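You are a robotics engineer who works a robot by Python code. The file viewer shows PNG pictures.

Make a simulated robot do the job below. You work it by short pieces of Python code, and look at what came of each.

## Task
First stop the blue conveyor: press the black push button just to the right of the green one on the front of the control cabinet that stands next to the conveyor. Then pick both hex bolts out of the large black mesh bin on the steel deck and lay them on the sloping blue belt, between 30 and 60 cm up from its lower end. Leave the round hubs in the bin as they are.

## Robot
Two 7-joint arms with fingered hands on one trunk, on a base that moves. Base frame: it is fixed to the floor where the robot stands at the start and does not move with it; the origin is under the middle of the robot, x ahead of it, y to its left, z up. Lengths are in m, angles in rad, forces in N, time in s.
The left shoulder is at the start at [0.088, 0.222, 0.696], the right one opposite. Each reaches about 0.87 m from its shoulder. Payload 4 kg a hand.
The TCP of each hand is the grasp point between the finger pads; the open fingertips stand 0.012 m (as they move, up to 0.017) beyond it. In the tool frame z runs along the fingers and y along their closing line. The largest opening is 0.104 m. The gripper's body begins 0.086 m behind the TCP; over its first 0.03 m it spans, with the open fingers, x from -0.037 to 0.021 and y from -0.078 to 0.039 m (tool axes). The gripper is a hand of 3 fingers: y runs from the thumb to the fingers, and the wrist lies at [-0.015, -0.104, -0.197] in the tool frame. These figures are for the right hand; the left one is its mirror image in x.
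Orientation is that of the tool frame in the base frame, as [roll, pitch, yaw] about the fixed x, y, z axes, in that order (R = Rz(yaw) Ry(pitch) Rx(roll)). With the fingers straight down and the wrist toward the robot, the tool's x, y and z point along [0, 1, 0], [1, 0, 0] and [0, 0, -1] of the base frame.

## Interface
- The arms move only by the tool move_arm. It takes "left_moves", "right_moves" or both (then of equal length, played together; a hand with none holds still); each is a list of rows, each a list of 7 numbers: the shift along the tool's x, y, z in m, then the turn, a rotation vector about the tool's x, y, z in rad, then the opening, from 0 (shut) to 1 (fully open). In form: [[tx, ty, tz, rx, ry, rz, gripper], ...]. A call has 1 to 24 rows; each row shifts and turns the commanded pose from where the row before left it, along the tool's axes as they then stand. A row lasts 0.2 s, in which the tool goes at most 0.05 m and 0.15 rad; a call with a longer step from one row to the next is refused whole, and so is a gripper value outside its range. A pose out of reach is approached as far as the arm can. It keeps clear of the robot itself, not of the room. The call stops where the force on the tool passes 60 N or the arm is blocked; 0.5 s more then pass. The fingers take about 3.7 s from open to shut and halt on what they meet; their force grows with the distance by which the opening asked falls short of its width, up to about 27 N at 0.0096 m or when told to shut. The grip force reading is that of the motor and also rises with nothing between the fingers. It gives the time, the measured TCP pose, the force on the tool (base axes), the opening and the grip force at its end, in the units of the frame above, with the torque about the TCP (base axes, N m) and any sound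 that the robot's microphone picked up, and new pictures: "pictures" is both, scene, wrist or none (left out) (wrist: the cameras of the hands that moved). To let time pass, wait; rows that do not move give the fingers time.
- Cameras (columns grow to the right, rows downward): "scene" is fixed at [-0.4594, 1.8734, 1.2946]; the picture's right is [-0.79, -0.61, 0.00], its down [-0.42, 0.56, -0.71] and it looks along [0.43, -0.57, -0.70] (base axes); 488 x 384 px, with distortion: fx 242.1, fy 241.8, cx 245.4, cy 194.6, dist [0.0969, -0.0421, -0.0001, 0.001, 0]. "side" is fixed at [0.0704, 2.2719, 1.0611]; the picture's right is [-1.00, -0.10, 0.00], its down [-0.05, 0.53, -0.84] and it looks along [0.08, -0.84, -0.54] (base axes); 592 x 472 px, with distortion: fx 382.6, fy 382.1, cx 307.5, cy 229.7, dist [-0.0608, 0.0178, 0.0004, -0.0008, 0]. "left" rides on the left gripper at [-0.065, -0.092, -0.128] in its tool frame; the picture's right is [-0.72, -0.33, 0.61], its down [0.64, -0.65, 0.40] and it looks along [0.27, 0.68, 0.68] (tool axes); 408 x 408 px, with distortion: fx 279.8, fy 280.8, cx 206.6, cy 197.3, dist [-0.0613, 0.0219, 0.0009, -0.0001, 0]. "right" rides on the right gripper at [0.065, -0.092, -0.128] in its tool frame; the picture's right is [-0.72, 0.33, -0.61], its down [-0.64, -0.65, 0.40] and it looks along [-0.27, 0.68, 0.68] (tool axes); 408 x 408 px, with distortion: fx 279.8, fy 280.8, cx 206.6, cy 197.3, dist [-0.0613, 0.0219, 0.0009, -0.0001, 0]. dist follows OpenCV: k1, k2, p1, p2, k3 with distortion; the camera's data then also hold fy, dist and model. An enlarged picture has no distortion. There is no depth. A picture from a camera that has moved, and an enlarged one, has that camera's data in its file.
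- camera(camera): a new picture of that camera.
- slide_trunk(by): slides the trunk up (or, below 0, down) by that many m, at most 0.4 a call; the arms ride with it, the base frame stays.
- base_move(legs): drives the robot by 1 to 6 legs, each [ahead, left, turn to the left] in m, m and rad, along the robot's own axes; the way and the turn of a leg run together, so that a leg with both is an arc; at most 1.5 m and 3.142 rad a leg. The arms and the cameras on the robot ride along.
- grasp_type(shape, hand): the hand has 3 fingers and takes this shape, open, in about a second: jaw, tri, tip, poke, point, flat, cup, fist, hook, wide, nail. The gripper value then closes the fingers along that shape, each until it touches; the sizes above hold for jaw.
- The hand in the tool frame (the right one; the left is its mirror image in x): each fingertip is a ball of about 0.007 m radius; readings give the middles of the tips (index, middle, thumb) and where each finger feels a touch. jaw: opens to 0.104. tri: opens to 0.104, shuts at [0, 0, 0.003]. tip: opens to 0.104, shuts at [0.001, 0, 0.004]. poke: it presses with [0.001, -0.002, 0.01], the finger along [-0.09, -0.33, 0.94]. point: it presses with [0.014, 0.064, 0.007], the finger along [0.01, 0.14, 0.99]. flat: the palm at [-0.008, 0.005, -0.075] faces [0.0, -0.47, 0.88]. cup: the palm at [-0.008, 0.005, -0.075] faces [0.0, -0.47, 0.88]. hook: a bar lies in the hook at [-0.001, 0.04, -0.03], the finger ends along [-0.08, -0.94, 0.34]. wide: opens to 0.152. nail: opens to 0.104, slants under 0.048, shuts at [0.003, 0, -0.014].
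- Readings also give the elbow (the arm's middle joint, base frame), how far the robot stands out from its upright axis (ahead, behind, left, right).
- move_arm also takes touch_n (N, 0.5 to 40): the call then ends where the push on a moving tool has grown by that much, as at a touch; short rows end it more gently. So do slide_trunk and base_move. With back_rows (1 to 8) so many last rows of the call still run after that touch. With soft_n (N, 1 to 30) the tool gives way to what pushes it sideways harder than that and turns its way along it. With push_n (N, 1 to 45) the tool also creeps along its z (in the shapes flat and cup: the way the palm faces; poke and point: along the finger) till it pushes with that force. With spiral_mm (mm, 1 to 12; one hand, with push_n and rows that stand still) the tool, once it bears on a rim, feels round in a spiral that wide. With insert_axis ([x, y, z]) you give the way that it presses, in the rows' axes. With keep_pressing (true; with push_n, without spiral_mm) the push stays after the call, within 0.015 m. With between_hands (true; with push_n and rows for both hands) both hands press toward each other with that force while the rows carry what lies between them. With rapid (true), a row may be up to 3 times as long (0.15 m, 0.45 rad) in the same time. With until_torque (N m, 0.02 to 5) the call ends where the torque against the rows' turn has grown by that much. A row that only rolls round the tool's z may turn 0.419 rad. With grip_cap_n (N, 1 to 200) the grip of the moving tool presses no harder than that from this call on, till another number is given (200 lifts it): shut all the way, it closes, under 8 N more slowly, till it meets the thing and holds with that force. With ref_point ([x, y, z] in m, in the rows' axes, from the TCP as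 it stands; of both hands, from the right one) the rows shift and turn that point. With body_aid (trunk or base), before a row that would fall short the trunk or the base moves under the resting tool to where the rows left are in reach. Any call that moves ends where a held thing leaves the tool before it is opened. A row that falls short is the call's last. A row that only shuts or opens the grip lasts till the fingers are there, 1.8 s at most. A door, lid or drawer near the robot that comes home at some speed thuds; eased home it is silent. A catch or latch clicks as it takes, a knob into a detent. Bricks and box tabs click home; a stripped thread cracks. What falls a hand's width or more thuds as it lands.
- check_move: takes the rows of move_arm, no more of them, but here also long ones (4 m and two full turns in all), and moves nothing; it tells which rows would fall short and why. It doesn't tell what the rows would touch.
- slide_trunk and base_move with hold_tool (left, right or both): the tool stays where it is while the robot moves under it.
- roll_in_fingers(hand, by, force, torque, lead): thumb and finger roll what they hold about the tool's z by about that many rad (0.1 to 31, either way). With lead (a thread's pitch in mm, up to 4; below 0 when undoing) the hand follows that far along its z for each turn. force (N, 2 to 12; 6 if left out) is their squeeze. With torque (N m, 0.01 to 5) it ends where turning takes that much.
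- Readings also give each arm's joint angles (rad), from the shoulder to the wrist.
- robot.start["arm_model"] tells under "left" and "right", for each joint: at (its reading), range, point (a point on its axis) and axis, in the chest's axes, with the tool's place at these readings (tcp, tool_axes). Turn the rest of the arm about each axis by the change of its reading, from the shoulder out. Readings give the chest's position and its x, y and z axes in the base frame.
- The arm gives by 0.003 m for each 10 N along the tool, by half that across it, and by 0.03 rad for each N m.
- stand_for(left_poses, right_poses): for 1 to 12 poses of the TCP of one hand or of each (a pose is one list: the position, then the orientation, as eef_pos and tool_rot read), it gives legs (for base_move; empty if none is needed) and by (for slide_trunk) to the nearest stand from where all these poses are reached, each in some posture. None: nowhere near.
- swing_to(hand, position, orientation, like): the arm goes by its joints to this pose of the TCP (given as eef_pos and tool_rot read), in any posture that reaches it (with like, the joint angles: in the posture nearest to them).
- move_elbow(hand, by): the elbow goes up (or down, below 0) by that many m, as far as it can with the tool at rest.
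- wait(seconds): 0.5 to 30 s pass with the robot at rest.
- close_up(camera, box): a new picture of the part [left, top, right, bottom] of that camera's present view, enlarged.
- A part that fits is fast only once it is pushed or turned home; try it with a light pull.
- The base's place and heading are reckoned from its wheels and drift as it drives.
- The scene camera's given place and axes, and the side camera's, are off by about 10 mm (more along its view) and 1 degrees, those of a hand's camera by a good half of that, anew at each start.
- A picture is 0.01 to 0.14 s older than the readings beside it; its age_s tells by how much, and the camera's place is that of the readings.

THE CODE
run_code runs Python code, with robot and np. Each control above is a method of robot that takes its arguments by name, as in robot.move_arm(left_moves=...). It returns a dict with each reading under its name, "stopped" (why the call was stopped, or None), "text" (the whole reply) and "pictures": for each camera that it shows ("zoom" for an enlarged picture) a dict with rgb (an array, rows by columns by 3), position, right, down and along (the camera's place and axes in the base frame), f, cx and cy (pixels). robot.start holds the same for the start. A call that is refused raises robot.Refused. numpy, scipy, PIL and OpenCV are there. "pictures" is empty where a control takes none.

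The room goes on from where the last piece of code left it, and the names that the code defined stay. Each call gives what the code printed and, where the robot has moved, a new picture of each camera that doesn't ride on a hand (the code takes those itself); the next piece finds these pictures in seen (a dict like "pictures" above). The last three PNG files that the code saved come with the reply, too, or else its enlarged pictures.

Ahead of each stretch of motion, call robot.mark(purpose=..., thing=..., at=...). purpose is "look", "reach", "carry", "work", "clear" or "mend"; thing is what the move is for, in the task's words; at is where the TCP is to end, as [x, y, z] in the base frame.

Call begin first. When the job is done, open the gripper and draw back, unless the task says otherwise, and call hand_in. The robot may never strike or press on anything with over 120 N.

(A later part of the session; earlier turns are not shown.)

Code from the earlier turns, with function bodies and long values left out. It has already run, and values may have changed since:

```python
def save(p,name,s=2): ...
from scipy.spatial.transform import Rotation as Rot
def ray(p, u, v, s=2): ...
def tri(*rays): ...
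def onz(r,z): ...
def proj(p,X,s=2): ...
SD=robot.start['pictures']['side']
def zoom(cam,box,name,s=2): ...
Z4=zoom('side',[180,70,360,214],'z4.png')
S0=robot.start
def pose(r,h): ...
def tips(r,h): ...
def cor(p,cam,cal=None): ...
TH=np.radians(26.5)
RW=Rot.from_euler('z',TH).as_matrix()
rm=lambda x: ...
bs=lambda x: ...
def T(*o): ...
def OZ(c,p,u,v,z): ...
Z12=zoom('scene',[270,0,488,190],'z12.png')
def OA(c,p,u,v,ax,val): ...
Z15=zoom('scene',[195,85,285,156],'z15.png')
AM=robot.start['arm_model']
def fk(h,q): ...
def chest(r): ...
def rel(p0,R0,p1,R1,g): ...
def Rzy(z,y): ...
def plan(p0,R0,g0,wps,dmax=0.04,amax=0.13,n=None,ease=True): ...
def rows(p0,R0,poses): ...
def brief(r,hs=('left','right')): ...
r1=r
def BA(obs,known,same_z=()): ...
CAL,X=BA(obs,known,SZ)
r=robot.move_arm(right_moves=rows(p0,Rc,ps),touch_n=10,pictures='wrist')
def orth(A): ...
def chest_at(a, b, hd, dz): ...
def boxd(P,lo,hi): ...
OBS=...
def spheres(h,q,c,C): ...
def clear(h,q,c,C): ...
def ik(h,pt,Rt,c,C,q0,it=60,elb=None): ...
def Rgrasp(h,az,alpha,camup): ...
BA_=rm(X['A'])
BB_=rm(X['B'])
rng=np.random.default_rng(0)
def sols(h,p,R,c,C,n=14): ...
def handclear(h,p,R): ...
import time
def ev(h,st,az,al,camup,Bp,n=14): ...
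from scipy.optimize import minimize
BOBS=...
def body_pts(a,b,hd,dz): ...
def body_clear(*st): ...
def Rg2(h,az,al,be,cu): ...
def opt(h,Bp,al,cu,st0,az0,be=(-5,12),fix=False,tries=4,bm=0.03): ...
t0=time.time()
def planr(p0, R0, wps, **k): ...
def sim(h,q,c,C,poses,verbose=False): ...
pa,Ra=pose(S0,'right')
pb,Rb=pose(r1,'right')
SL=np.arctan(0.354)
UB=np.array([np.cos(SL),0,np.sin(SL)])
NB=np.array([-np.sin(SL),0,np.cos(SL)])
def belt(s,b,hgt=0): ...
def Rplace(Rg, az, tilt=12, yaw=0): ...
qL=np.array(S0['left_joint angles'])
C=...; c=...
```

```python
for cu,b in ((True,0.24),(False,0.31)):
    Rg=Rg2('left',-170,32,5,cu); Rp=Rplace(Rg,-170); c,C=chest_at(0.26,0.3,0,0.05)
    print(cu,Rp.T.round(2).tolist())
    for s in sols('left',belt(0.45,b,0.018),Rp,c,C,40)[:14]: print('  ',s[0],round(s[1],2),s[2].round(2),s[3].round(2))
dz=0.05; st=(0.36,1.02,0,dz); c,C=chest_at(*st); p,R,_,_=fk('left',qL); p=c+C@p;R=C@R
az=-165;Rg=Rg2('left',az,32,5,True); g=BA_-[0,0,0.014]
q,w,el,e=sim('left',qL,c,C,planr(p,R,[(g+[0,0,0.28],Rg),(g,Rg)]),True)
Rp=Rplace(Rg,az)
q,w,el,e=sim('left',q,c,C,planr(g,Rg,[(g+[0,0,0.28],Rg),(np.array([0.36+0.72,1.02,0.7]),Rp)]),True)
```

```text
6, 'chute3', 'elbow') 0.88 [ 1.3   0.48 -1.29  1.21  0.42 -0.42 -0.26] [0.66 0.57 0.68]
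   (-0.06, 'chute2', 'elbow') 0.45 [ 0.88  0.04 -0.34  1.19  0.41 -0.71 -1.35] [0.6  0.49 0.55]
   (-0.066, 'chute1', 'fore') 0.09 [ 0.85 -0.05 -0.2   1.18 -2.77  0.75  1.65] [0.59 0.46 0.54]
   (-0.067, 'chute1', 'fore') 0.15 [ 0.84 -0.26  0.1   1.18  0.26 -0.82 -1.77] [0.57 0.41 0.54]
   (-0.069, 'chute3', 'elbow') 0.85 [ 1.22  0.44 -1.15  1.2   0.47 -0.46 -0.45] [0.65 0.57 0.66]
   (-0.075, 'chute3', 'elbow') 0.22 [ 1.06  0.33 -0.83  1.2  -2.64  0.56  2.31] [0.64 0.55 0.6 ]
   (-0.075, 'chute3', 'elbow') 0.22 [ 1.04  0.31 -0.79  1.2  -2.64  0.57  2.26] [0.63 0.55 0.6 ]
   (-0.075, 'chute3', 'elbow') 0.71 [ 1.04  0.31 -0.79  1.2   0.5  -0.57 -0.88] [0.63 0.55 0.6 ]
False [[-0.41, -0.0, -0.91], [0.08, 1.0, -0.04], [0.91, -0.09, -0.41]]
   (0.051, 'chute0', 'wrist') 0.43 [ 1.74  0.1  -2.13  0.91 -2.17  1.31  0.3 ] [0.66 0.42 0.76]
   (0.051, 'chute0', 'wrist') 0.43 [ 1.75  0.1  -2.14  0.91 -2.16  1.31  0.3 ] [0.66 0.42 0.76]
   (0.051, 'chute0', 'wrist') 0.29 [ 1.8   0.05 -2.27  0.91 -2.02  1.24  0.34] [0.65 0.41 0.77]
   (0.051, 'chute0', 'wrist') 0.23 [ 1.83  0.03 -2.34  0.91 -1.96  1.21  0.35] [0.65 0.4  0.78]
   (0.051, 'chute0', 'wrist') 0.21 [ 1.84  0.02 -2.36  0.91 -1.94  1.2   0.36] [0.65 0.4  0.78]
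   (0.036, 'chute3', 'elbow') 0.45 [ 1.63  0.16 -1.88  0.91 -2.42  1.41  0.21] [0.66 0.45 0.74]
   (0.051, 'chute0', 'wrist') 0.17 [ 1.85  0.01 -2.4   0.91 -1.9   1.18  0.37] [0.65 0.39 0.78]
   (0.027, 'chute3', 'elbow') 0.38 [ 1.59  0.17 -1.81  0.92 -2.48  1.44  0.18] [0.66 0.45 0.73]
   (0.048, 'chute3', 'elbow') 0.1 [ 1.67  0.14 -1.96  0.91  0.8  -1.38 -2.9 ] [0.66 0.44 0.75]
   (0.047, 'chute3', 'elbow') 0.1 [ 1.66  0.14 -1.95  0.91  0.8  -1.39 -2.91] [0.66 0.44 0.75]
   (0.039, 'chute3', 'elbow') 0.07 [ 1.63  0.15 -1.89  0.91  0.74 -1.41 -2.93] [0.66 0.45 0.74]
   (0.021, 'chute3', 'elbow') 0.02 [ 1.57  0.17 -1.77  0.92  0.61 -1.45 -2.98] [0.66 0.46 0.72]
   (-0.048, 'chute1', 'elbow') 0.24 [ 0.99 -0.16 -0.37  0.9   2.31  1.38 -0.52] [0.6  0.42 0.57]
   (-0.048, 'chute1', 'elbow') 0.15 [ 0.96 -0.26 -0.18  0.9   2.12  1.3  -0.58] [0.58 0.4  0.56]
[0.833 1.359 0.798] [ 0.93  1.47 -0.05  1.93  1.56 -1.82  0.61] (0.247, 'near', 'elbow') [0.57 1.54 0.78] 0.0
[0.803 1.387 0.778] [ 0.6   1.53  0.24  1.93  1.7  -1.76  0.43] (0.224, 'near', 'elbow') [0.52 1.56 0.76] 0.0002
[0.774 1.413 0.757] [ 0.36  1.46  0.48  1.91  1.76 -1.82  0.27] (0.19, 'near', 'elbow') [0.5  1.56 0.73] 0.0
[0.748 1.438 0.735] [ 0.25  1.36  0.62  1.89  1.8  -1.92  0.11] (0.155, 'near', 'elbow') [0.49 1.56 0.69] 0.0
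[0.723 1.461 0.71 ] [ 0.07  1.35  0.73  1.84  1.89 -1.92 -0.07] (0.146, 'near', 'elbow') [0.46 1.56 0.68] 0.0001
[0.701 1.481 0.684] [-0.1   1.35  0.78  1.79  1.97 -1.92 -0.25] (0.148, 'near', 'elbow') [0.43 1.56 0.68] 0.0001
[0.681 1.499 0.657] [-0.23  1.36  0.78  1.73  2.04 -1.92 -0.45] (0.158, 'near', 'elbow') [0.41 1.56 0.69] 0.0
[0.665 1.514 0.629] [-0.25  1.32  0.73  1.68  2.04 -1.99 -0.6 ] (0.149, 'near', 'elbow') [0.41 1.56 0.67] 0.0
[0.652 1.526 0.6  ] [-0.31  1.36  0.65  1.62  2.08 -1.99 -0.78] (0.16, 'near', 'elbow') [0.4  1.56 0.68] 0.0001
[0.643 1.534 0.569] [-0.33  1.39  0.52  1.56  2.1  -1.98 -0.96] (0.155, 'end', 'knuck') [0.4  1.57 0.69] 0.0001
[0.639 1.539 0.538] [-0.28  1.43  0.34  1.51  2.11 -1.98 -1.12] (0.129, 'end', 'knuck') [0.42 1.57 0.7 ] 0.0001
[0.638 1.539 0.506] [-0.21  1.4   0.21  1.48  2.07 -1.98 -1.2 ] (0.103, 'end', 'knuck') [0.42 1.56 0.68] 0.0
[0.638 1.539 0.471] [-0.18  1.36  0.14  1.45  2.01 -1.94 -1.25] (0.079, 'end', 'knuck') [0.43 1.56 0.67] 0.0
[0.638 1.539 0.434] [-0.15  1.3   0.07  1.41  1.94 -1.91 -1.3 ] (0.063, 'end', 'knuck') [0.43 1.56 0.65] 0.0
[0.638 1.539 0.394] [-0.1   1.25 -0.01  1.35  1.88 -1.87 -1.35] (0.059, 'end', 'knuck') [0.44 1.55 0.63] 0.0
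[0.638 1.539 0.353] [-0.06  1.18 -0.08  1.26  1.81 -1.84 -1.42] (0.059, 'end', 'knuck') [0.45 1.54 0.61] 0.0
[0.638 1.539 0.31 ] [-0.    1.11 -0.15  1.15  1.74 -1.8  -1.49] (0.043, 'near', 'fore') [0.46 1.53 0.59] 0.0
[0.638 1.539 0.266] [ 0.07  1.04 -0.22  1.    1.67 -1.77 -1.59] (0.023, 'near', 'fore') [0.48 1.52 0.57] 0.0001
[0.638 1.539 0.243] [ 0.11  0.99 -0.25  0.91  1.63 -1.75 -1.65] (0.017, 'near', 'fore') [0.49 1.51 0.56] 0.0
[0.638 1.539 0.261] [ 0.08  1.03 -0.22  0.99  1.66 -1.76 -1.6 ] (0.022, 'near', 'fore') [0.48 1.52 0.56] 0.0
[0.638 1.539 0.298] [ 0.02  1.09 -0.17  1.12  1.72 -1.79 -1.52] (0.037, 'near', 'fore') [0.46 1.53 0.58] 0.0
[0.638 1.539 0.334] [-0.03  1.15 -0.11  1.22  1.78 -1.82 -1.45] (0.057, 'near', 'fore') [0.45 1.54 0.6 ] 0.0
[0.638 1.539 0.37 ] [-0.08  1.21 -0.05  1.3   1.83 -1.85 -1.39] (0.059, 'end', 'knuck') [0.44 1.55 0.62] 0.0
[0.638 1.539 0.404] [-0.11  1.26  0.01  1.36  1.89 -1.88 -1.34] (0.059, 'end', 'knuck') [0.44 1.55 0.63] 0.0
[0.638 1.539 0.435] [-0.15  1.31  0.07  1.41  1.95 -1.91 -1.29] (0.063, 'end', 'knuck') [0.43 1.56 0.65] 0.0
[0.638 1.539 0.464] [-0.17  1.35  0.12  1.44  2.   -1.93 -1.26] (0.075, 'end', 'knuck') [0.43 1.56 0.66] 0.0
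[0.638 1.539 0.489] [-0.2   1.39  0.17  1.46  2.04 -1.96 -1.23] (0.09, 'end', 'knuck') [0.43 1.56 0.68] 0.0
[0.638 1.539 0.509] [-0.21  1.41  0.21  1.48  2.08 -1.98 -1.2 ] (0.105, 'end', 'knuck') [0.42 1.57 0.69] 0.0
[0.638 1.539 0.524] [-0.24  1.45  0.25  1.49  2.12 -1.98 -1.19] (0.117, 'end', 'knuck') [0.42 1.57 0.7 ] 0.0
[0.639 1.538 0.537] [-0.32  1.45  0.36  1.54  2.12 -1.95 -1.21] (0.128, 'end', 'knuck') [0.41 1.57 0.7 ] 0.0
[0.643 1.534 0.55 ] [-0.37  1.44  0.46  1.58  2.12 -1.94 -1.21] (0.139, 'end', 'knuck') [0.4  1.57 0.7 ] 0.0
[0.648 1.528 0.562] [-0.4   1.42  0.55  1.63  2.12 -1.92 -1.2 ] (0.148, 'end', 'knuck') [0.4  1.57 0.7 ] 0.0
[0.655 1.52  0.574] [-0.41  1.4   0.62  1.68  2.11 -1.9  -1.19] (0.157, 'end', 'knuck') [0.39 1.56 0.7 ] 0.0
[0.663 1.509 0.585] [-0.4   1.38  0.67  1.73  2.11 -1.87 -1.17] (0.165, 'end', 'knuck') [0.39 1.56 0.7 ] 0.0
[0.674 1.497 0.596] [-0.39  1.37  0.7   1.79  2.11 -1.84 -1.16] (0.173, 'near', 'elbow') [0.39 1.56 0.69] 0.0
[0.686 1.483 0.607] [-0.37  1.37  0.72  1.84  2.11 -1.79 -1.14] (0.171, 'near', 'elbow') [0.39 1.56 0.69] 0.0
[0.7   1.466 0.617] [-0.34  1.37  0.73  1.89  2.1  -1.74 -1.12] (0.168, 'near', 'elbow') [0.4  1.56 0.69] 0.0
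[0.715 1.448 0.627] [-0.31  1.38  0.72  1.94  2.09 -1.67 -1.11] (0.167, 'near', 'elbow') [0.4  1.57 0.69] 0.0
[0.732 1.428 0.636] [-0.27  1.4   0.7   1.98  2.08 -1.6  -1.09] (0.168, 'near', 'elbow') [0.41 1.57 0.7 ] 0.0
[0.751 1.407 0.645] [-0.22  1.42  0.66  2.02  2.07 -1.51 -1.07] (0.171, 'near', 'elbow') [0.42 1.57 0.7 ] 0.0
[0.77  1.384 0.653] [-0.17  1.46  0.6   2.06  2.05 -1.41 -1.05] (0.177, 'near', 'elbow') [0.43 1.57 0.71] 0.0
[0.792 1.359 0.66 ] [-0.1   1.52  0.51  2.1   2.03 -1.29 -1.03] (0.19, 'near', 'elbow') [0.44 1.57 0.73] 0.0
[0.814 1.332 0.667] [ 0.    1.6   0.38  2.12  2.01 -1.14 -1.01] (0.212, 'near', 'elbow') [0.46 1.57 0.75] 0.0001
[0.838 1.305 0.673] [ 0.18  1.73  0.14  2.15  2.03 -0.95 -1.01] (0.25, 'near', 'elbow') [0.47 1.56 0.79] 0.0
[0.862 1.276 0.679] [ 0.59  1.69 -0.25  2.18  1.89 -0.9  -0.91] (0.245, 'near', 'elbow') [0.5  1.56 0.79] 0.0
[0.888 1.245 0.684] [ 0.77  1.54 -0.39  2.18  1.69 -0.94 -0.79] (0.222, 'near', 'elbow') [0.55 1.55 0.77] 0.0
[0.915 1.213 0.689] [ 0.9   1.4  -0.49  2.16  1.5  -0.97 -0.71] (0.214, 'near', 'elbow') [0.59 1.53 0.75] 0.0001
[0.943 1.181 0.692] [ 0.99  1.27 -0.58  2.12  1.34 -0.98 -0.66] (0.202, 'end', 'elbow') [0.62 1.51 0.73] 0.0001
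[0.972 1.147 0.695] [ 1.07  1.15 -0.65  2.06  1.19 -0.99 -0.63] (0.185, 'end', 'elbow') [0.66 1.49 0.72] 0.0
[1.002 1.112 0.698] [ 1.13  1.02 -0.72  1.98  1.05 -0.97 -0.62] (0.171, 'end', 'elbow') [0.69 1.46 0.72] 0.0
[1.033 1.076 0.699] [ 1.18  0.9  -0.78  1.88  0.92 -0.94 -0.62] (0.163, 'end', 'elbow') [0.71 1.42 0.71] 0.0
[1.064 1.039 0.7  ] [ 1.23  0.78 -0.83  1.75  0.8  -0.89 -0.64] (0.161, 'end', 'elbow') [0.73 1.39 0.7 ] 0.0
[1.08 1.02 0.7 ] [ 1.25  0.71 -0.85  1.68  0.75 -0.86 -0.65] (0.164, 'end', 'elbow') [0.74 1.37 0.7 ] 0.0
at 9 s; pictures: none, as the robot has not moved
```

```python
def cyc(qs,Bp,az,al,be,dzp,dzc,s,b,stb=(0.37,1.02,0),stp=(0.26,0.28,0),pr=True):
    lo,hi=np.array(AM['left']['range']).T
    c,C=chest_at(*stb,dzc); p,R,_,_=fk('left',qs); p=c+C@p;R=C@R
    Rg=Rg2('left',az,al,be,True); g=Bp-[0,0,0.014]; d=np.array([0,0,dzc-dzp])
    q,w0,el,e0=sim('left',qs,c,C,planr(p,R,[(g+[0,0,0.27],Rg),(g+d+[0,0,0.04],Rg)]))
    c2,_=chest_at(*stb,dzp)
    q,w,el,e=sim('left',q,c2,C,planr(g+[0,0,0.04],Rg,[(g,Rg)]))
    print(az,al,be,dzp,dzc,'pick',q.round(2),w0,w,el.round(2),round(max(e,e0),4))
    Rp=Rplace(Rg,az); pl=belt(s,b,0.018); carry=np.array([stb[0]+0.70,stb[1]+b-stp[1],0.88])
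    q,w,el,e=sim('left',q,c,C,planr(g+d,Rg,[(g+[0,0,0.28],Rg),(carry,Rp)]))
    ws=[clear('left',q,*chest_at(*(np.array(stb)*(1-t)+np.array(stp)*t),dzc))[0] for t in np.linspace(0,1,15)]
    print('    carry',q.round(2),w,el.round(2),round(e,4),min(ws))
    c,C=chest_at(*stp,dzc); cp=carry+[stp[0]-stb[0],stp[1]-stb[1],0]
    qc=q
    q,w,el,e=sim('left',q,c,C,planr(cp,Rp,[(pl+NB*0.08,Rp),(pl,Rp)]))
    print('    place',q.round(2),w,el.round(2),round(e,4))
    return qc
for dzc in (0.2,0.25):
    q=cyc(qL,BA_,-165,32,6,0.09,dzc,0.47,0.22)
    q=cyc(q,BB_,-172,32,10,0.05,dzc,0.40,0.20)
```

```text
-165 32 6 0.09 0.2 pick [ 0.14  0.85 -0.11  0.76  1.39 -1.77 -1.75] (0.058, 'end', 'knuck') (0.027, 'near', 'elbow') [0.51 1.48 0.57] 0.0002
    carry [ 1.33  0.56 -0.83  1.65  0.66 -1.01 -0.58] (0.058, 'end', 'knuck') [0.77 1.32 0.86] 0.0001 (-0.0, 'chute7', 'elbow')
    place [ 1.06  0.15 -1.04  0.68  0.31 -0.14 -0.6 ] (0.017, 'chute3', 'elbow') [0.63 0.47 0.74] 0.0002
-172 32 10 0.05 0.2 pick [ 0.23  1.   -0.3   0.66  1.44 -1.8  -1.93] (0.117, 'near', 'knuck') (0.023, 'near', 'elbow') [0.53 1.51 0.57] 0.0001
    carry [-1.13  2.53  1.4   1.99  0.73 -0.37  0.08] (0.111, 'far', 'flange') [0.62 1.44 1.05] 0.1743 (0.1, 'chute7', 'cam')
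    place [-1.13  2.53  0.85  2.2  -0.44 -0.48  1.13] (0.067, 'chute3', 'cam') [0.51 0.71 1.03] 0.3427
-165 32 6 0.09 0.25 pick [ 0.14  0.82 -0.03  0.76  1.31 -1.8  -1.76] (0.064, 'end', 'knuck') (0.022, 'near', 'elbow') [0.51 1.48 0.56] 0.0002
    carry [ 1.13  0.43 -0.69  1.67  0.51 -1.04 -0.72] (0.059, 'end', 'knuck') [0.76 1.3  0.84] 0.0 (-0.021, 'chute7', 'elbow')
    place [ 1.14 -0.06 -1.27  0.19  0.53  0.16 -0.59] (0.039, 'chute4', 'elbow') [0.61 0.4  0.79] 0.0029
-172 32 10 0.05 0.25 pick [ 0.22  0.96 -0.18  0.66  1.32 -1.84 -1.94] (0.133, 'near', 'knuck') (0.016, 'near', 'elbow') [0.53 1.5  0.56] 0.0
    carry [ 1.25  0.44 -0.85  1.62  0.47 -1.06 -0.53] (0.123, 'near', 'knuck') [0.77 1.29 0.87] 0.0001 (0.013, 'chute7', 'elbow')
    place [ 0.82  0.05 -0.89  0.8  -0.39 -0.27 -0.21] (0.02, 'chute0', 'cam') [0.58 0.46 0.72] 0.0001
at 9 s; pictures: none, as the robot has not moved
```

```python
def manifold(h,p,R,c,C,q0,step=0.06,n=40):
    q0,e=ik(h,p,R,c,C,q0,it=100); out=[]
    if e>1e-3: return out
    lo,hi=np.array(AM[h]['range']).T
    for sg in (1,-1):
        q=q0.copy(); prev=None; lst=[]
        for i in range(n):
            pp,_,pts,axs=fk(h,q); J=np.r_[np.cross(axs,pp-pts).T,axs.T]; v=np.linalg.svd(J)[2][-1]
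            if prev is None: v*=sg*np.sign(v[2])
            elif v@prev<0: v=-v
            prev=v; q2,e=ik(h,p,R,c,C,q+step*2*v)
            if e>1e-3 or np.minimum(q2-lo,hi-q2).min()<0.03: break
            q=q2; lst.append(q.copy())
        out=lst[::-1]+[q0] if sg==1 else out+lst
    return out
loL,hiL=np.array(AM['left']['range']).T
mg=lambda q: round(float(np.minimum(q-loL,hiL-q).min()),2)
DZ=0.04; STB=(0.37,1.02,0); STP=(0.25,0.29,0)
c,C=chest_at(*STB,DZ)
for Bp,az,al,be in ((BA_,-162,32,6),(BB_,-170,32,10)):
    Rg=Rg2('left',az,al,be,True); g=Bp-[0,0,0.014]; print(az)
    for q in manifold('left',g,Rg,c,C,[0.4,1.1,-0.9,0.7,2.0,-1.6,-1.9])[::2]:
        if q[2]>-0.3: continue
        qu,w,el,e=sim('left',q,c,C,planr(g,Rg,[(g+[0,0,0.29],Rg)]))
        print(q.round(2),clear('left',q,c,C)[0],'up',qu.round(2),mg(qu),w,el.round(2),round(e,3))
c,C=chest_at(*STP,DZ)
for s,b in ((0.50,0.24),(0.42,0.24)):
    Rp=Rplace(Rg,az); pl=belt(s,b,0.018); print(s,pl)
    for q in manifold('left',pl,Rp,c,C,[1.6,0.4,-1.8,1.0,0.3,-0.4,0.2])[::2]:
        if q[2]>-1.5: continue
        qu,w,el,e=sim('left',q,c,C,planr(pl,Rp,[(pl+NB*0.06,Rp),(np.array([1.0,b,0.82]),Rp)]))
        print(q.round(2),clear('left',q,c,C)[0],'up',qu.round(2),mg(qu),w,el.round(2),round(e,3))
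```

```text
-162
[ 0.07  1.11 -0.39  1.    1.82 -1.64 -1.59] (0.023, 'near', 'fore') up [-0.54  1.67  0.32  1.51  2.33 -1.81 -1.28] 0.2 (0.03, 'near', 'fore') [0.43 1.57 0.76] 0.0
[ 0.11  1.18 -0.56  1.01  1.95 -1.57 -1.61] (0.034, 'near', 'fore') up [-0.41  2.14 -0.33  1.52  2.81 -1.55 -1.68] 0.06 (0.043, 'near', 'fore') [0.49 1.53 0.87] 0.0
[ 0.17  1.23 -0.73  1.01  2.08 -1.51 -1.64] (0.046, 'near', 'fore') up [-0.1   2.04 -0.51  1.54  2.68 -1.59 -1.57] 0.19 (0.056, 'near', 'fore') [0.47 1.54 0.85] 0.0
[ 0.25  1.28 -0.91  1.01  2.2  -1.45 -1.68] (0.057, 'near', 'fore') up [ 0.16  2.01 -0.73  1.55  2.63 -1.61 -1.54] 0.23 (0.058, 'far', 'wrist') [0.46 1.55 0.84] 0.0
[ 0.33  1.31 -1.09  1.02  2.31 -1.41 -1.72] (0.057, 'far', 'wrist') up [ 0.38  1.99 -0.93  1.56  2.6  -1.62 -1.52] 0.26 (0.058, 'far', 'wrist') [0.46 1.55 0.84] 0.0
[ 0.43  1.33 -1.27  1.02  2.42 -1.36 -1.76] (0.056, 'far', 'wrist') up [ 0.58  1.99 -1.11  1.57  2.58 -1.63 -1.51] 0.29 (0.057, 'far', 'wrist') [0.46 1.55 0.84] 0.0
[ 0.53  1.35 -1.45  1.02  2.52 -1.33 -1.81] (0.056, 'far', 'wrist') up [ 0.78  1.98 -1.3   1.57  2.55 -1.63 -1.5 ] 0.31 (0.056, 'far', 'wrist') [0.46 1.55 0.83] 0.0
[ 0.63  1.35 -1.63  1.02  2.63 -1.3  -1.85] (0.055, 'far', 'wrist') up [ 0.97  1.98 -1.48  1.58  2.53 -1.64 -1.49] 0.33 (0.055, 'far', 'wrist') [0.46 1.55 0.83] 0.0
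[ 0.72  1.34 -1.82  1.02  2.73 -1.27 -1.91] (0.054, 'far', 'wrist') up [ 1.18  1.98 -1.67  1.58  2.51 -1.64 -1.48] 0.35 (0.054, 'far', 'wrist') [0.45 1.55 0.83] 0.0
-170
[ 0.23  1.08 -0.47  0.71  1.64 -1.75 -1.89] (0.029, 'near', 'elbow') up [-0.24  1.7   0.01  1.31  2.18 -1.97 -1.55] 0.04 (0.04, 'near', 'elbow') [0.45 1.57 0.76] 0.0
[ 0.27  1.13 -0.64  0.71  1.79 -1.7  -1.89] (0.041, 'near', 'elbow') up [-0.11  1.85 -0.32  1.32  2.34 -1.85 -1.65] 0.15 (0.048, 'far', 'wrist') [0.47 1.56 0.8 ] 0.0
[ 0.32  1.17 -0.82  0.71  1.92 -1.64 -1.91] (0.046, 'far', 'wrist') up [ 0.13  1.88 -0.6   1.33  2.37 -1.83 -1.67] 0.18 (0.047, 'far', 'wrist') [0.47 1.56 0.81] 0.0
[ 0.38  1.2  -1.    0.72  2.06 -1.6  -1.93] (0.046, 'far', 'wrist') up [ 0.34  1.89 -0.82  1.34  2.38 -1.81 -1.68] 0.19 (0.047, 'far', 'wrist') [0.47 1.56 0.81] 0.0
[ 0.45  1.22 -1.18  0.72  2.19 -1.55 -1.95] (0.046, 'far', 'wrist') up [ 0.53  1.9  -1.03  1.35  2.38 -1.81 -1.69] 0.2 (0.046, 'far', 'wrist') [0.47 1.56 0.81] 0.0
[ 0.52  1.24 -1.37  0.72  2.31 -1.52 -1.99] (0.045, 'far', 'wrist') up [ 0.73  1.9  -1.23  1.36  2.37 -1.8  -1.7 ] 0.2 (0.046, 'far', 'wrist') [0.47 1.55 0.82] 0.0
[ 0.59  1.24 -1.55  0.72  2.44 -1.48 -2.02] (0.045, 'far', 'wrist') up [ 0.92  1.91 -1.42  1.36  2.37 -1.8  -1.7 ] 0.21 (0.045, 'far', 'wrist') [0.47 1.55 0.82] 0.0
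[ 0.67  1.24 -1.73  0.72  2.56 -1.45 -2.06] (0.044, 'far', 'wrist') up [ 1.12  1.91 -1.62  1.36  2.36 -1.8  -1.7 ] 0.21 (0.045, 'far', 'wrist') [0.48 1.55 0.82] 0.0
[ 0.74  1.23 -1.92  0.72  2.69 -1.43 -2.1 ] (0.044, 'far', 'wrist') up [ 1.32  1.9  -1.84  1.36  2.36 -1.79 -1.71] 0.22 (0.044, 'far', 'wrist') [0.48 1.55 0.82] 0.0
[ 0.8   1.21 -2.1   0.72  2.83 -1.41 -2.15] (0.043, 'far', 'wrist') up [ 1.56  1.9  -2.08  1.35  2.35 -1.79 -1.71] 0.22 (0.043, 'far', 'wrist') [0.48 1.55 0.82] 0.0
0.5 [1.0903 0.24   0.5482]
[ 1.51  0.37 -1.53  0.87  0.69 -0.3  -0.26] (-0.005, 'chute3', 'elbow') up [ 1.95  0.7  -1.46  1.32  1.19 -0.67 -0.46] 1.02 (0.005, 'chute3', 'elbow') [0.62 0.57 0.89] 0.0
[ 1.57  0.36 -1.67  0.87  0.64 -0.26 -0.09] (0.012, 'chute3', 'elbow') up [ 2.09  0.69 -1.69  1.32  1.29 -0.54 -0.38] 0.87 (0.024, 'chute3', 'elbow') [0.61 0.56 0.92] 0.0
[ 1.62  0.35 -1.79  0.87  0.58 -0.23  0.1 ] (0.026, 'chute3', 'elbow') up [ 2.26  0.65 -1.98  1.32  1.44 -0.37 -0.3 ] 0.59 (0.039, 'chute4', 'elbow') [0.59 0.53 0.96] 0.0
[ 1.67  0.34 -1.89  0.87  0.49 -0.21  0.29] (0.039, 'chute3', 'elbow') up [ 2.44  0.53 -2.3   1.31  1.71 -0.16 -0.3 ] 0.26 (0.052, 'chute4', 'elbow') [0.56 0.49 0.99] 0.0
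[ 1.7   0.33 -1.98  0.87  0.39 -0.19  0.49] (0.05, 'chute3', 'elbow') up [ 2.54  0.4  -2.54  1.31  0.51  0.04  1.11] 0.02 (0.064, 'chute4', 'elbow') [0.54 0.45 1.  ] 0.0
[ 1.74  0.31 -2.06  0.87  0.27 -0.18  0.68] (0.059, 'chute3', 'elbow') up [ 2.55  0.4  -2.55  1.31  0.55  0.04  1.08] 0.02 (0.071, 'chute1', 'wrist') [0.54 0.45 1.  ] 0.0
[ 1.76  0.29 -2.13  0.87  0.15 -0.17  0.87] (0.063, 'chute1', 'fore') up [ 2.54  0.4  -2.54  1.31  0.51  0.04  1.11] 0.02 (0.072, 'chute1', 'wrist') [0.54 0.45 1.  ] 0.0
[ 1.79  0.28 -2.2   0.87  0.03 -0.16  1.06] (0.064, 'chute1', 'fore') up [ 2.54  0.41 -2.54  1.31  0.41  0.04  1.2 ] 0.03 (0.073, 'chute0', 'cam') [0.54 0.45 1.  ] 0.0
[ 1.81  0.26 -2.26  0.87 -0.09 -0.17  1.26] (0.065, 'chute1', 'fore') up [ 2.54  0.41 -2.53  1.31  0.23  0.04  1.38] 0.04 (0.073, 'chute0', 'cam') [0.54 0.45 1.  ] 0.0
[ 1.83  0.24 -2.33  0.87 -0.21 -0.17  1.45] (0.067, 'chute1', 'fore') up [ 2.53  0.42 -2.52  1.31  0.05  0.04  1.55] 0.05 (0.073, 'chute0', 'cam') [0.54 0.45 1.  ] 0.0
[ 1.86  0.21 -2.4   0.86 -0.33 -0.18  1.64] (0.068, 'chute1', 'fore') up [ 2.53  0.42 -2.51  1.31 -0.13  0.04  1.71] 0.06 (0.073, 'chute0', 'cam') [0.54 0.46 1.  ] 0.0
[ 1.88  0.18 -2.48  0.86 -0.44 -0.19  1.84] (0.069, 'chute1', 'fore') up [ 2.53  0.43 -2.5   1.31 -0.3   0.04  1.88] 0.06 (0.073, 'chute0', 'cam') [0.54 0.46 1.  ] 0.0
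0.42 [1.0149 0.24   0.5215]
[ 1.46  0.53 -1.55  1.33  0.26 -0.54  0.15] (-0.033, 'chute4', 'elbow') up [ 2.04  0.7  -1.61  1.32  1.26 -0.59 -0.41] 0.92 (-0.026, 'chute4', 'elbow') [0.61 0.56 0.91] 0.0
[ 1.55  0.53 -1.68  1.33  0.23 -0.52  0.33] (-0.01, 'chute4', 'elbow') up [ 2.21  0.67 -1.89  1.32  1.39 -0.43 -0.32] 0.68 (-0.008, 'chute0', 'cam') [0.59 0.54 0.95] 0.0
[ 1.63  0.51 -1.81  1.33  0.18 -0.5   0.5 ] (-0.002, 'chute0', 'cam') up [ 2.41  0.55 -2.25  1.31  1.65 -0.19 -0.28] 0.31 (-0.008, 'chute0', 'cam') [0.56 0.5  0.99] 0.0
[ 1.71  0.48 -1.94  1.32  0.13 -0.49  0.68] (-0.002, 'chute0', 'cam') up [ 2.43  0.54 -2.3   1.31  1.7  -0.16 -0.3 ] 0.27 (-0.008, 'chute0', 'cam') [0.56 0.49 0.99] 0.0
[ 1.78  0.45 -2.06  1.32  0.07 -0.48  0.87] (-0.002, 'chute0', 'cam') up [ 2.44  0.53 -2.3   1.31  1.7  -0.16 -0.3 ] 0.26 (-0.008, 'chute0', 'cam') [0.56 0.49 0.99] 0.0
[ 1.85  0.4  -2.17  1.32  0.01 -0.48  1.05] (-0.002, 'chute0', 'cam') up [ 2.55  0.4  -2.55  1.31  0.54  0.04  1.08] 0.02 (-0.008, 'chute0', 'cam') [0.54 0.45 1.  ] 0.0
[ 1.91  0.35 -2.29  1.32 -0.05 -0.48  1.24] (-0.002, 'chute0', 'cam') up [ 2.54  0.41 -2.53  1.31  0.37  0.04  1.25] 0.03 (-0.008, 'chute0', 'cam') [0.54 0.45 1.  ] 0.0
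[ 1.97  0.29 -2.4   1.31 -0.1  -0.48  1.42] (-0.002, 'chute0', 'cam') up [ 2.54  0.42 -2.52  1.31  0.16  0.04  1.44] 0.04 (-0.008, 'chute0', 'cam') [0.54 0.45 1.  ] 0.0
[ 2.02  0.22 -2.51  1.31 -0.15 -0.49  1.61] (-0.002, 'chute0', 'cam') up [ 2.53  0.42 -2.51  1.31 -0.04  0.04  1.63] 0.05 (-0.008, 'chute0', 'cam') [0.54 0.45 1.  ] 0.0
at 9 s; pictures: none, as the robot has not moved
```

```python
c,C=chest(r); c=rm(c);C=orth(RW.T@C)
p0,Rc=pose(r,'right'); qR=np.array(r['right_joint angles'])
for pk,pitch in (([0.5,-0.30,0.82],35),([0.47,-0.28,0.80],20),([0.45,-0.3,0.79],10)):
    Rk=Rot.from_euler('y',-pitch,degrees=True).as_matrix()@pose(S0,'right')[1]
    wps=[(p0-bs([0.07,0,-0.01]),Rc,1),(np.array(pk),Rk,1)]
    ps=plan(p0,Rc,1,wps)
    qk,w,el,e=sim('right',qR,c,C,[(rm(p),RW.T@R) for p,R,g in ps[1:]])
    print(len(ps),qk.round(2),w,bs(el).round(2),e, 'bin',clear('right',qk,*chest_at(*STB,0))[0],'belt',clear('right',qk,*chest_at(*STP,0))[0],robot.check_move(right_moves=rows(p0,Rc,ps))['text'][:150])
def leg(s0,s1):
    th=np.radians(s1[2]-s0[2]); h0=np.radians(s0[2]); d=np.array(s1[:2])-s0[:2]
    d=np.array([[np.cos(h0),np.sin(h0)],[-np.sin(h0),np.cos(h0)]])@d
    V=np.eye(2) if abs(th)<1e-6 else np.array([[np.sin(th),np.cos(th)-1],[1-np.cos(th),np.sin(th)]])/th
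    return [*map(float,np.linalg.solve(V,d)),float(th)]
def along(s0,lg,t):
    th=lg[2]*t;h0=np.radians(s0[2])
    V=np.eye(2) if abs(th)<1e-6 else np.array([[np.sin(th),np.cos(th)-1],[1-np.cos(th),np.sin(th)]])/th
    d=np.array([[np.cos(h0),-np.sin(h0)],[np.sin(h0),np.cos(h0)]])@V@(np.array(lg[:2])*t)
    return (s0[0]+d[0],s0[1]+d[1],s0[2]+np.degrees(th))
def wheel_clear(st):
    Cz=Rot.from_euler('z',st[2],degrees=True).as_matrix()
    Pn=np.array([[sx*x,sy*y,0.1] for sx in(1,-1) for sy in (1,-1) for x in (0.175,0.25,0.318) for y in (0.15,0.2,0.245)])@Cz.T+[st[0],st[1],0]
    return min((round(float(boxd(Pn,*v).min()),3),k) for k,v in {**BOBS,'box':OBS['box']}.items())
path=[(0,0,-26.6),(-0.13,0.85,-26.6),STB]
for s0,s1 in zip(path,path[1:]):
    lg=leg(s0,s1); print(lg)
    for t in np.linspace(0,1,11):
        st=along(s0,lg,t); print(np.round(st,2),wheel_clear(st),clear('left',qL,*chest_at(*st,0))[0],clear('right',qk,*chest_at(*st,0))[0])
```

```text
17 [ 0.64  2.45 -0.21  2.24  1.49 -0.5   1.1 ] (0.069, 'sign', 'fore') [ 0.   -0.44  0.92] 9.066786844950325e-05 bin (0.076, 'chute7', 'cam') belt (0.173, 'sign', 'upper') every row is in reach
right fingertips at the last pose, as now bent (base frame): [[0.501, -0.295, 0.819], [0.469, -0.306, 0.858], [0.474, -0.291, 0.
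16 [ 1.05  1.74 -0.19  2.21  1.5  -1.43  0.9 ] (0.069, 'sign', 'fore') [ 0.14 -0.52  0.79] 7.361226044047034e-05 bin (0.077, 'chute5', 'upper') belt (0.106, 'sign', 'upper') every row is in reach
right fingertips at the last pose, as now bent (base frame): [[0.471, -0.275, 0.799], [0.45, -0.286, 0.845], [0.453, -0.271, 0.8
16 [ 1.03  1.73 -0.16  2.12  1.64 -1.56  0.8 ] (0.069, 'sign', 'fore') [ 0.15 -0.52  0.79] 0.00013335249164729988 bin (0.076, 'chute5', 'upper') belt (0.105, 'sign', 'upper') every row is in reach
right fingertips at the last pose, as now bent (base frame): [[0.45, -0.295, 0.789], [0.438, -0.306, 0.837], [0.44, -0.291, 0.83
[-0.4968352754520721, 0.7018224198944227, 0.0]
[  0.    0.  -26.6] (0.025, 'box') (0.161, 'chute1', 'elbow') (0.32, 'box', 'upper')
[ -0.01   0.08 -26.6 ] (0.006, 'box') (0.148, 'chute2', 'elbow') (0.305, 'sign', 'knuck')
[ -0.03   0.17 -26.6 ] (0.019, 'box') (0.142, 'chute3', 'elbow') (0.284, 'sign', 'knuck')
[ -0.04   0.26 -26.6 ] (0.034, 'box') (0.144, 'chute4', 'elbow') (0.286, 'sign', 'knuck')
[ -0.05   0.34 -26.6 ] (0.085, 'box') (0.152, 'chute5', 'elbow') (0.292, 'sign', 'knuck')
[ -0.07   0.42 -26.6 ] (0.139, 'box') (0.165, 'chute6', 'elbow') (0.3, 'sign', 'knuck')
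[ -0.08   0.51 -26.6 ] (0.214, 'box') (0.138, 'chute5', 'knuck') (0.307, 'sign', 'knuck')
[ -0.09   0.59 -26.6 ] (0.295, 'box') (0.115, 'chute6', 'knuck') (0.324, 'sign', 'knuck')
[ -0.1    0.68 -26.6 ] (0.378, 'box') (0.101, 'chute6', 'knuck') (0.359, 'sign', 'knuck')
[ -0.12   0.76 -26.6 ] (0.401, 'handle') (0.096, 'chute7', 'knuck') (0.409, 'sign', 'knuck')
[ -0.13   0.85 -26.6 ] (0.328, 'handle') (0.113, 'chute7', 'knuck') (0.469, 'sign', 'knuck')
[0.45152504924891007, 0.2829999560940335, 0.4642575810304917]
[ -0.13   0.85 -26.6 ] (0.328, 'handle') (0.113, 'chute7', 'knuck') (0.469, 'sign', 'knuck')
[ -0.08   0.86 -23.94] (0.293, 'handle') (0.087, 'chute7', 'knuck') (0.424, 'chute3', 'knuck')
[ -0.02   0.87 -21.28] (0.26, 'handle') (0.091, 'chute7', 'knuck') (0.357, 'chute3', 'knuck')
[  0.03   0.88 -18.62] (0.233, 'handle') (0.124, 'chute7', 'knuck') (0.296, 'chute3', 'knuck')
[  0.08   0.89 -15.96] (0.208, 'handle') (0.163, 'chute7', 'knuck') (0.239, 'chute4', 'knuck')
[  0.13   0.91 -13.3 ] (0.181, 'handle') (0.206, 'chute7', 'knuck') (0.19, 'chute4', 'knuck')
[  0.18   0.92 -10.64] (0.152, 'handle') (0.199, 'near', 'elbow') (0.159, 'chute4', 'knuck')
[ 0.23  0.94 -7.98] (0.122, 'handle') (0.196, 'end', 'elbow') (0.137, 'chute5', 'knuck')
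[ 0.28  0.97 -5.32] (0.09, 'handle') (0.196, 'end', 'elbow') (0.121, 'chute5', 'knuck')
[ 0.32  0.99 -2.66] (0.069, 'handle') (0.202, 'end', 'elbow') (0.098, 'chute6', 'knuck')
[0.37 1.02 0.  ] (0.065, 'deck') (0.204, 'near', 'upper') (0.076, 'chute5', 'upper')
at 9 s; pictures: scene, side
```

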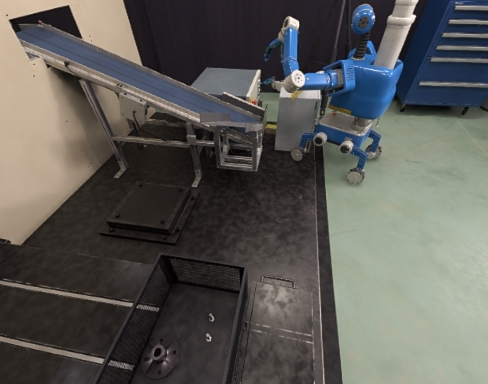

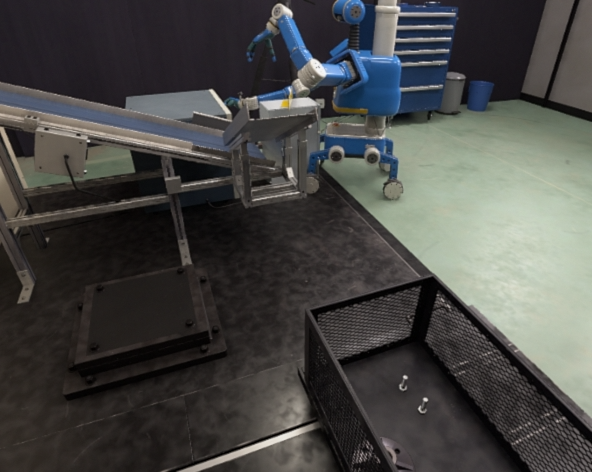

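```python
pk=np.array([0.47,-0.28,0.80]); Rk=Rot.from_euler('y',-20,degrees=True).as_matrix()@pose(S0,'right')[1]
ps=plan(p0,Rc,1,[(p0-bs([0.07,0,-0.01]),Rc,1),(pk,Rk,1)])
robot.mark(purpose='clear',thing='black push button right of the green one',at=list(pk))
r=robot.move_arm(right_moves=rows(p0,Rc,ps),pictures='wrist'); brief(r); save(r['pictures']['right'],'r.png')
qk=np.array(r['right_joint angles']); qL=np.array(r['left_joint angles'])
for mid,dz in (((-0.2,0.5,-26.6),0.0),((-0.22,0.62,-26.6),0.0)):
  path=[(0,0,-26.6),mid,STB]
  for s0,s1 in zip(path,path[1:]):
    lg=leg(s0,s1); sts=[along(s0,lg,t) for t in np.linspace(0,1,31)]
    print(mid,np.round(lg,3),min(wheel_clear(s) for s in sts),min(clear('left',qL,*chest_at(*s,dz))[0] for s in sts),min(clear('right',qk,*chest_at(*s,dz))[0] for s in sts))
zl2=zoom('left',[298,0,408,130],'zl.png')
```

```text
t 13.1 stopped None base [-0.0006, -0.0028, -0.002] trunk [-0.1, 0.84]
left room [0.5696 0.0732 0.7732] F [0.4, -1.1, 0.3] w 0.1036 0.0 elbow [0.4296 0.3495 0.7351] q [1.07, 1.414, -0.161, 1.922, 1.482, -1.861, 0.679]
right room [ 0.2957 -0.4558  0.8018] F [-0.2, 0.0, 0.1] w 0.0001 0.0 elbow [-0.0866 -0.5394  0.7813] q [1.124, 1.676, -0.267, 2.201, 1.454, -1.466, 0.911]
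(-0.2, 0.5, -26.6) [-0.403  0.358  0.   ] (0.014, 'box') (0.162, 'chute1', 'elbow') (0.295, 'sign', 'knuck')
(-0.2, 0.5, -26.6) [0.439 0.643 0.464] (0.065, 'deck') (0.016, 'chute7', 'knuck') (0.069, 'chute5', 'upper')
(-0.22, 0.62, -26.6) [-0.474  0.456  0.   ] (0.015, 'box') (0.161, 'chute2', 'elbow') (0.292, 'sign', 'knuck')
(-0.22, 0.62, -26.6) [0.487 0.53  0.464] (0.065, 'deck') (0.02, 'chute7', 'knuck') (0.069, 'chute5', 'upper')
at 13 s; pictures: scene, side, r.png, zl.png
```

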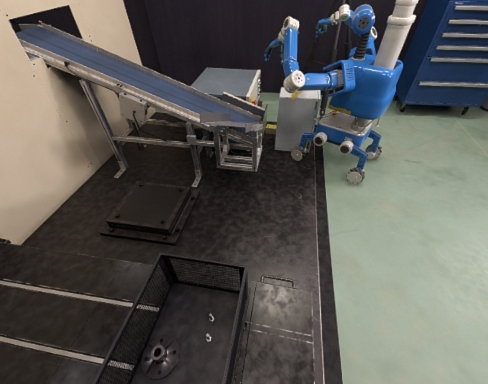

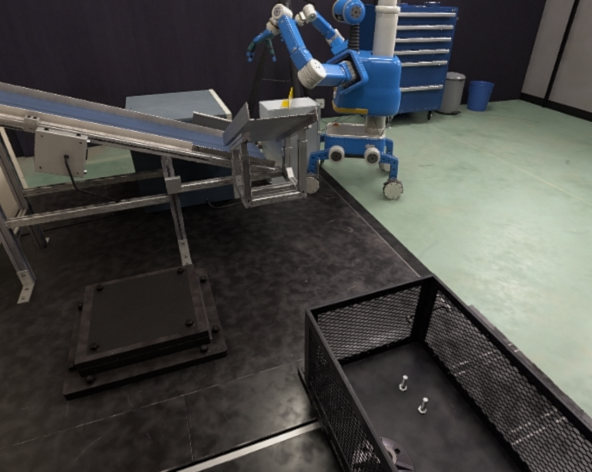

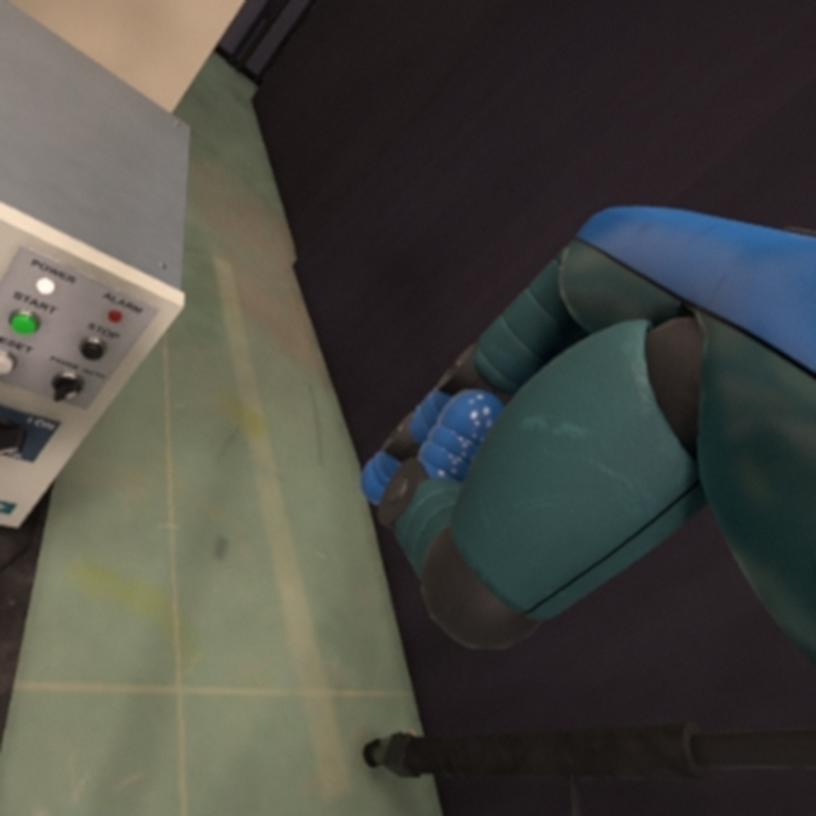

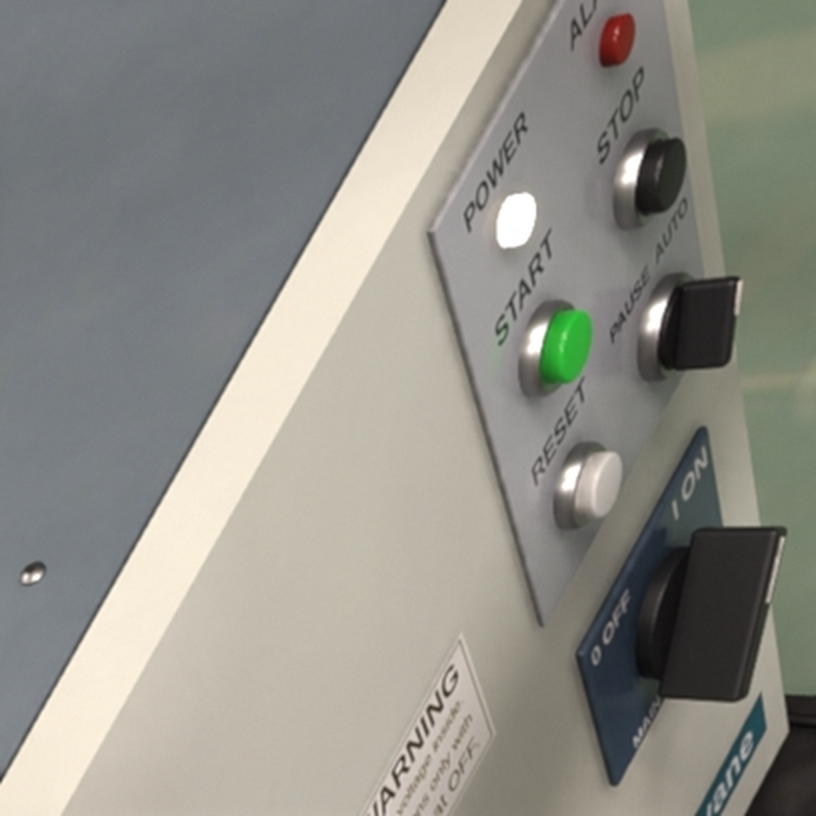

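```python
def stand(r):
    x,y,h=r['robot x, y, heading']; a=rm([x,y,0]); return (a[0],a[1],np.degrees(h-TH))
robot.mark(purpose='reach',thing='first hex bolt in the mesh bin',at=list(bs(BA_-[0,0,0.014])))
path=[stand(r),(-0.11,0.17,-26.6),(-0.11,0.88,-26.6)]
r=robot.base_move(legs=[leg(a,b) for a,b in zip(path,path[1:])]); print(r['text']); print(stand(r))
PL2=robot.camera(camera='left')['pictures']['left']; save(PL2,'l.png')
PR2=robot.camera(camera='right')['pictures']['right']; save(PR2,'r.png')
r2=r
```

```text
t: 18.5
left_eef_pos: [-0.0226, 1.061, 0.7729]
left_tool_rot: [3.14, -0.004, 1.568]
left_force: [0.1, 0.2, -0.2]
left_moment: [-0.03, -0.05, -0.02]
left_grip_width: 0.1036
left_gripper_force: 0.0
left_shape: jaw
left_fingertips: [[-0.0061, 0.0576, 0.0033], [0.0111, 0.0592, 0.0039], [0.0005, -0.0599, 0.0019]]
left_joint angles: [1.049, 1.429, -0.134, 1.923, 1.496, -1.855, 0.672]
left_elbow: [-0.2718, 1.2535, 0.7354]
right_eef_pos: [-0.0315, 0.4668, 0.8008]
right_tool_rot: [2.788, -0.001, 1.565]
right_force: [-0.1, 0.7, -0.2]
right_moment: [0.02, 0.0, -0.01]
right_grip_width: 0.0001
right_gripper_force: 0.1
right_shape: poke
right_fingertips: [[0.0024, -0.0011, 0.0034], [-0.0085, -0.0033, -0.0475], [0.0059, -0.0031, -0.0409]]
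right_joint angles: [1.171, 1.648, -0.281, 2.204, 1.447, -1.508, 0.922]
right_elbow: [-0.3322, 0.2271, 0.7841]
trunk travel left (down, up): [-0.099, 0.841]
robot x, y, heading: [-0.4995, 0.7439, -0.005]
stands out: [0.554, 0.345, 0.578, 0.596]
chest position: [-0.5078, 0.7365, 0.6841]
chest axes: [[1.0, -0.0049, 0.0073], [0.0048, 0.9999, 0.0109], [-0.0073, -0.0108, 0.9999]]
(np.float64(-0.11509316044782479), np.float64(0.888617479244096), np.float64(-26.78647889756541))
at 19 s; pictures: scene, side, l.png, r.png
```

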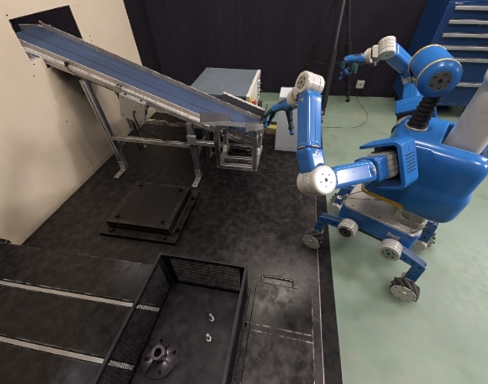

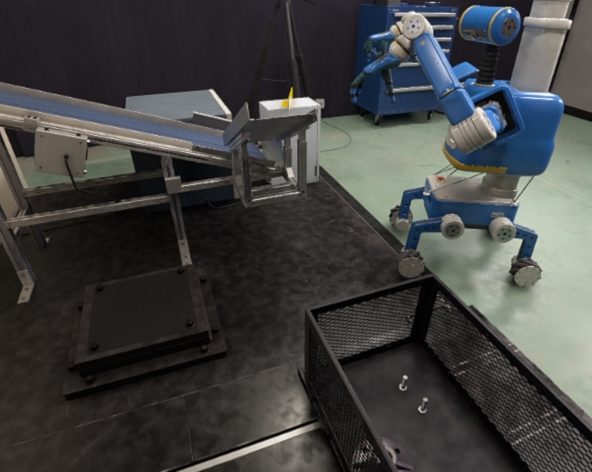

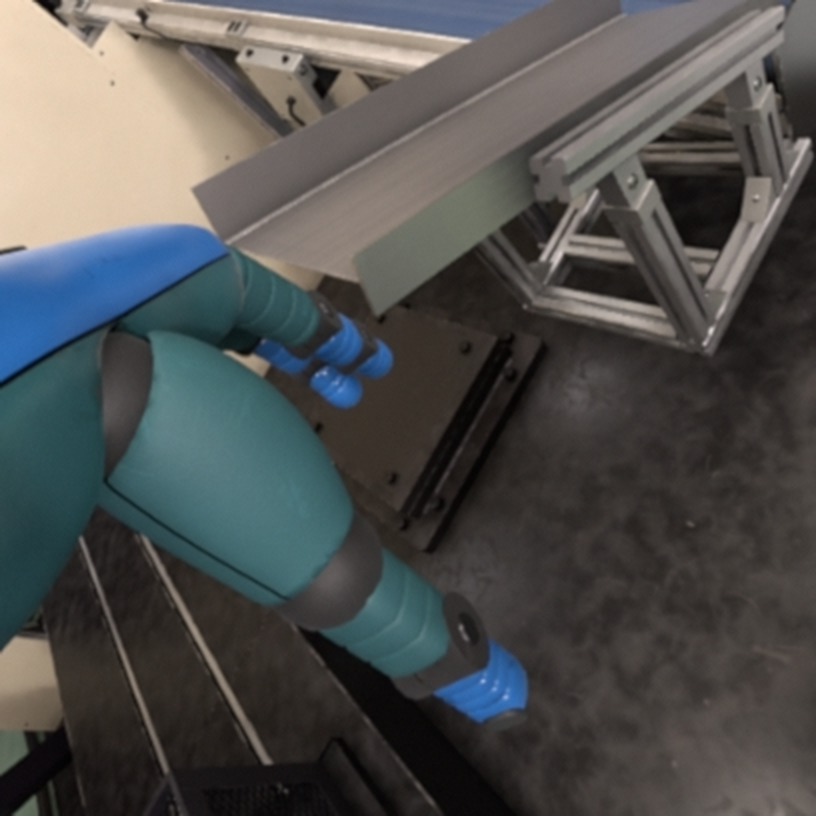

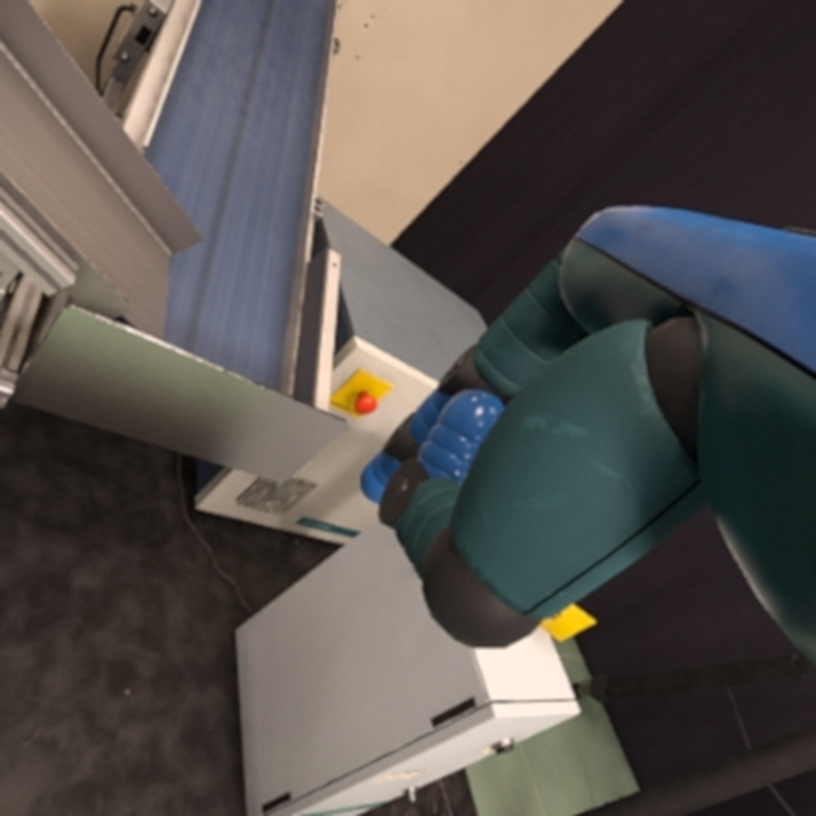

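```python
Za=zoom('side',[380,150,560,294],'za.png'); Zb=zoom('scene',[290,190,440,308],'zb.png'); Zc=zoom('side',[340,0,580,191],'zc.png')
for nm_,pt,px in (('chute top near',[0.6129,0.8699,0.7423],(354,259)),('chute top far',[0.8309,0.854,0.7741],(193,189)),('frame',[0.5794,0.7017,0.3334],(713,354)),('c1',rm(X['c1']),(756,200))):
    print(nm_,proj(cor(PL2,'left'),bs(pt)),px)
print('bar top',T(('left',PL2,562,156),('scene',Z15,664,437)), 'chute near low corner',OA('left',PL2,377,316,0,0.6129))
print('endplate',OA('right',PR2,72,306,0,0.6016),OA('right',PR2,347,422,0,0.6016),OA('right',PR2,283,482,0,0.6016))
```

```text
chute top near [[350.1457 245.7519]] (354, 259)
chute top far [[195.061  182.0664]] (193, 189)
frame [[717.6179 346.7059]] (713, 354)
c1 [[757.9654 191.4966]] (756, 200)
bar top (array([0.5826, 0.7415, 0.6642]), [0.0006, 0.0006]) chute near low corner [0.6129 0.8924 0.7017]
endplate [0.6016 0.455  0.4828] [0.6016 0.0863 0.4857] [0.6016 0.0844 0.3305]
at 19 s; pictures: za.png, zb.png, zc.png
```

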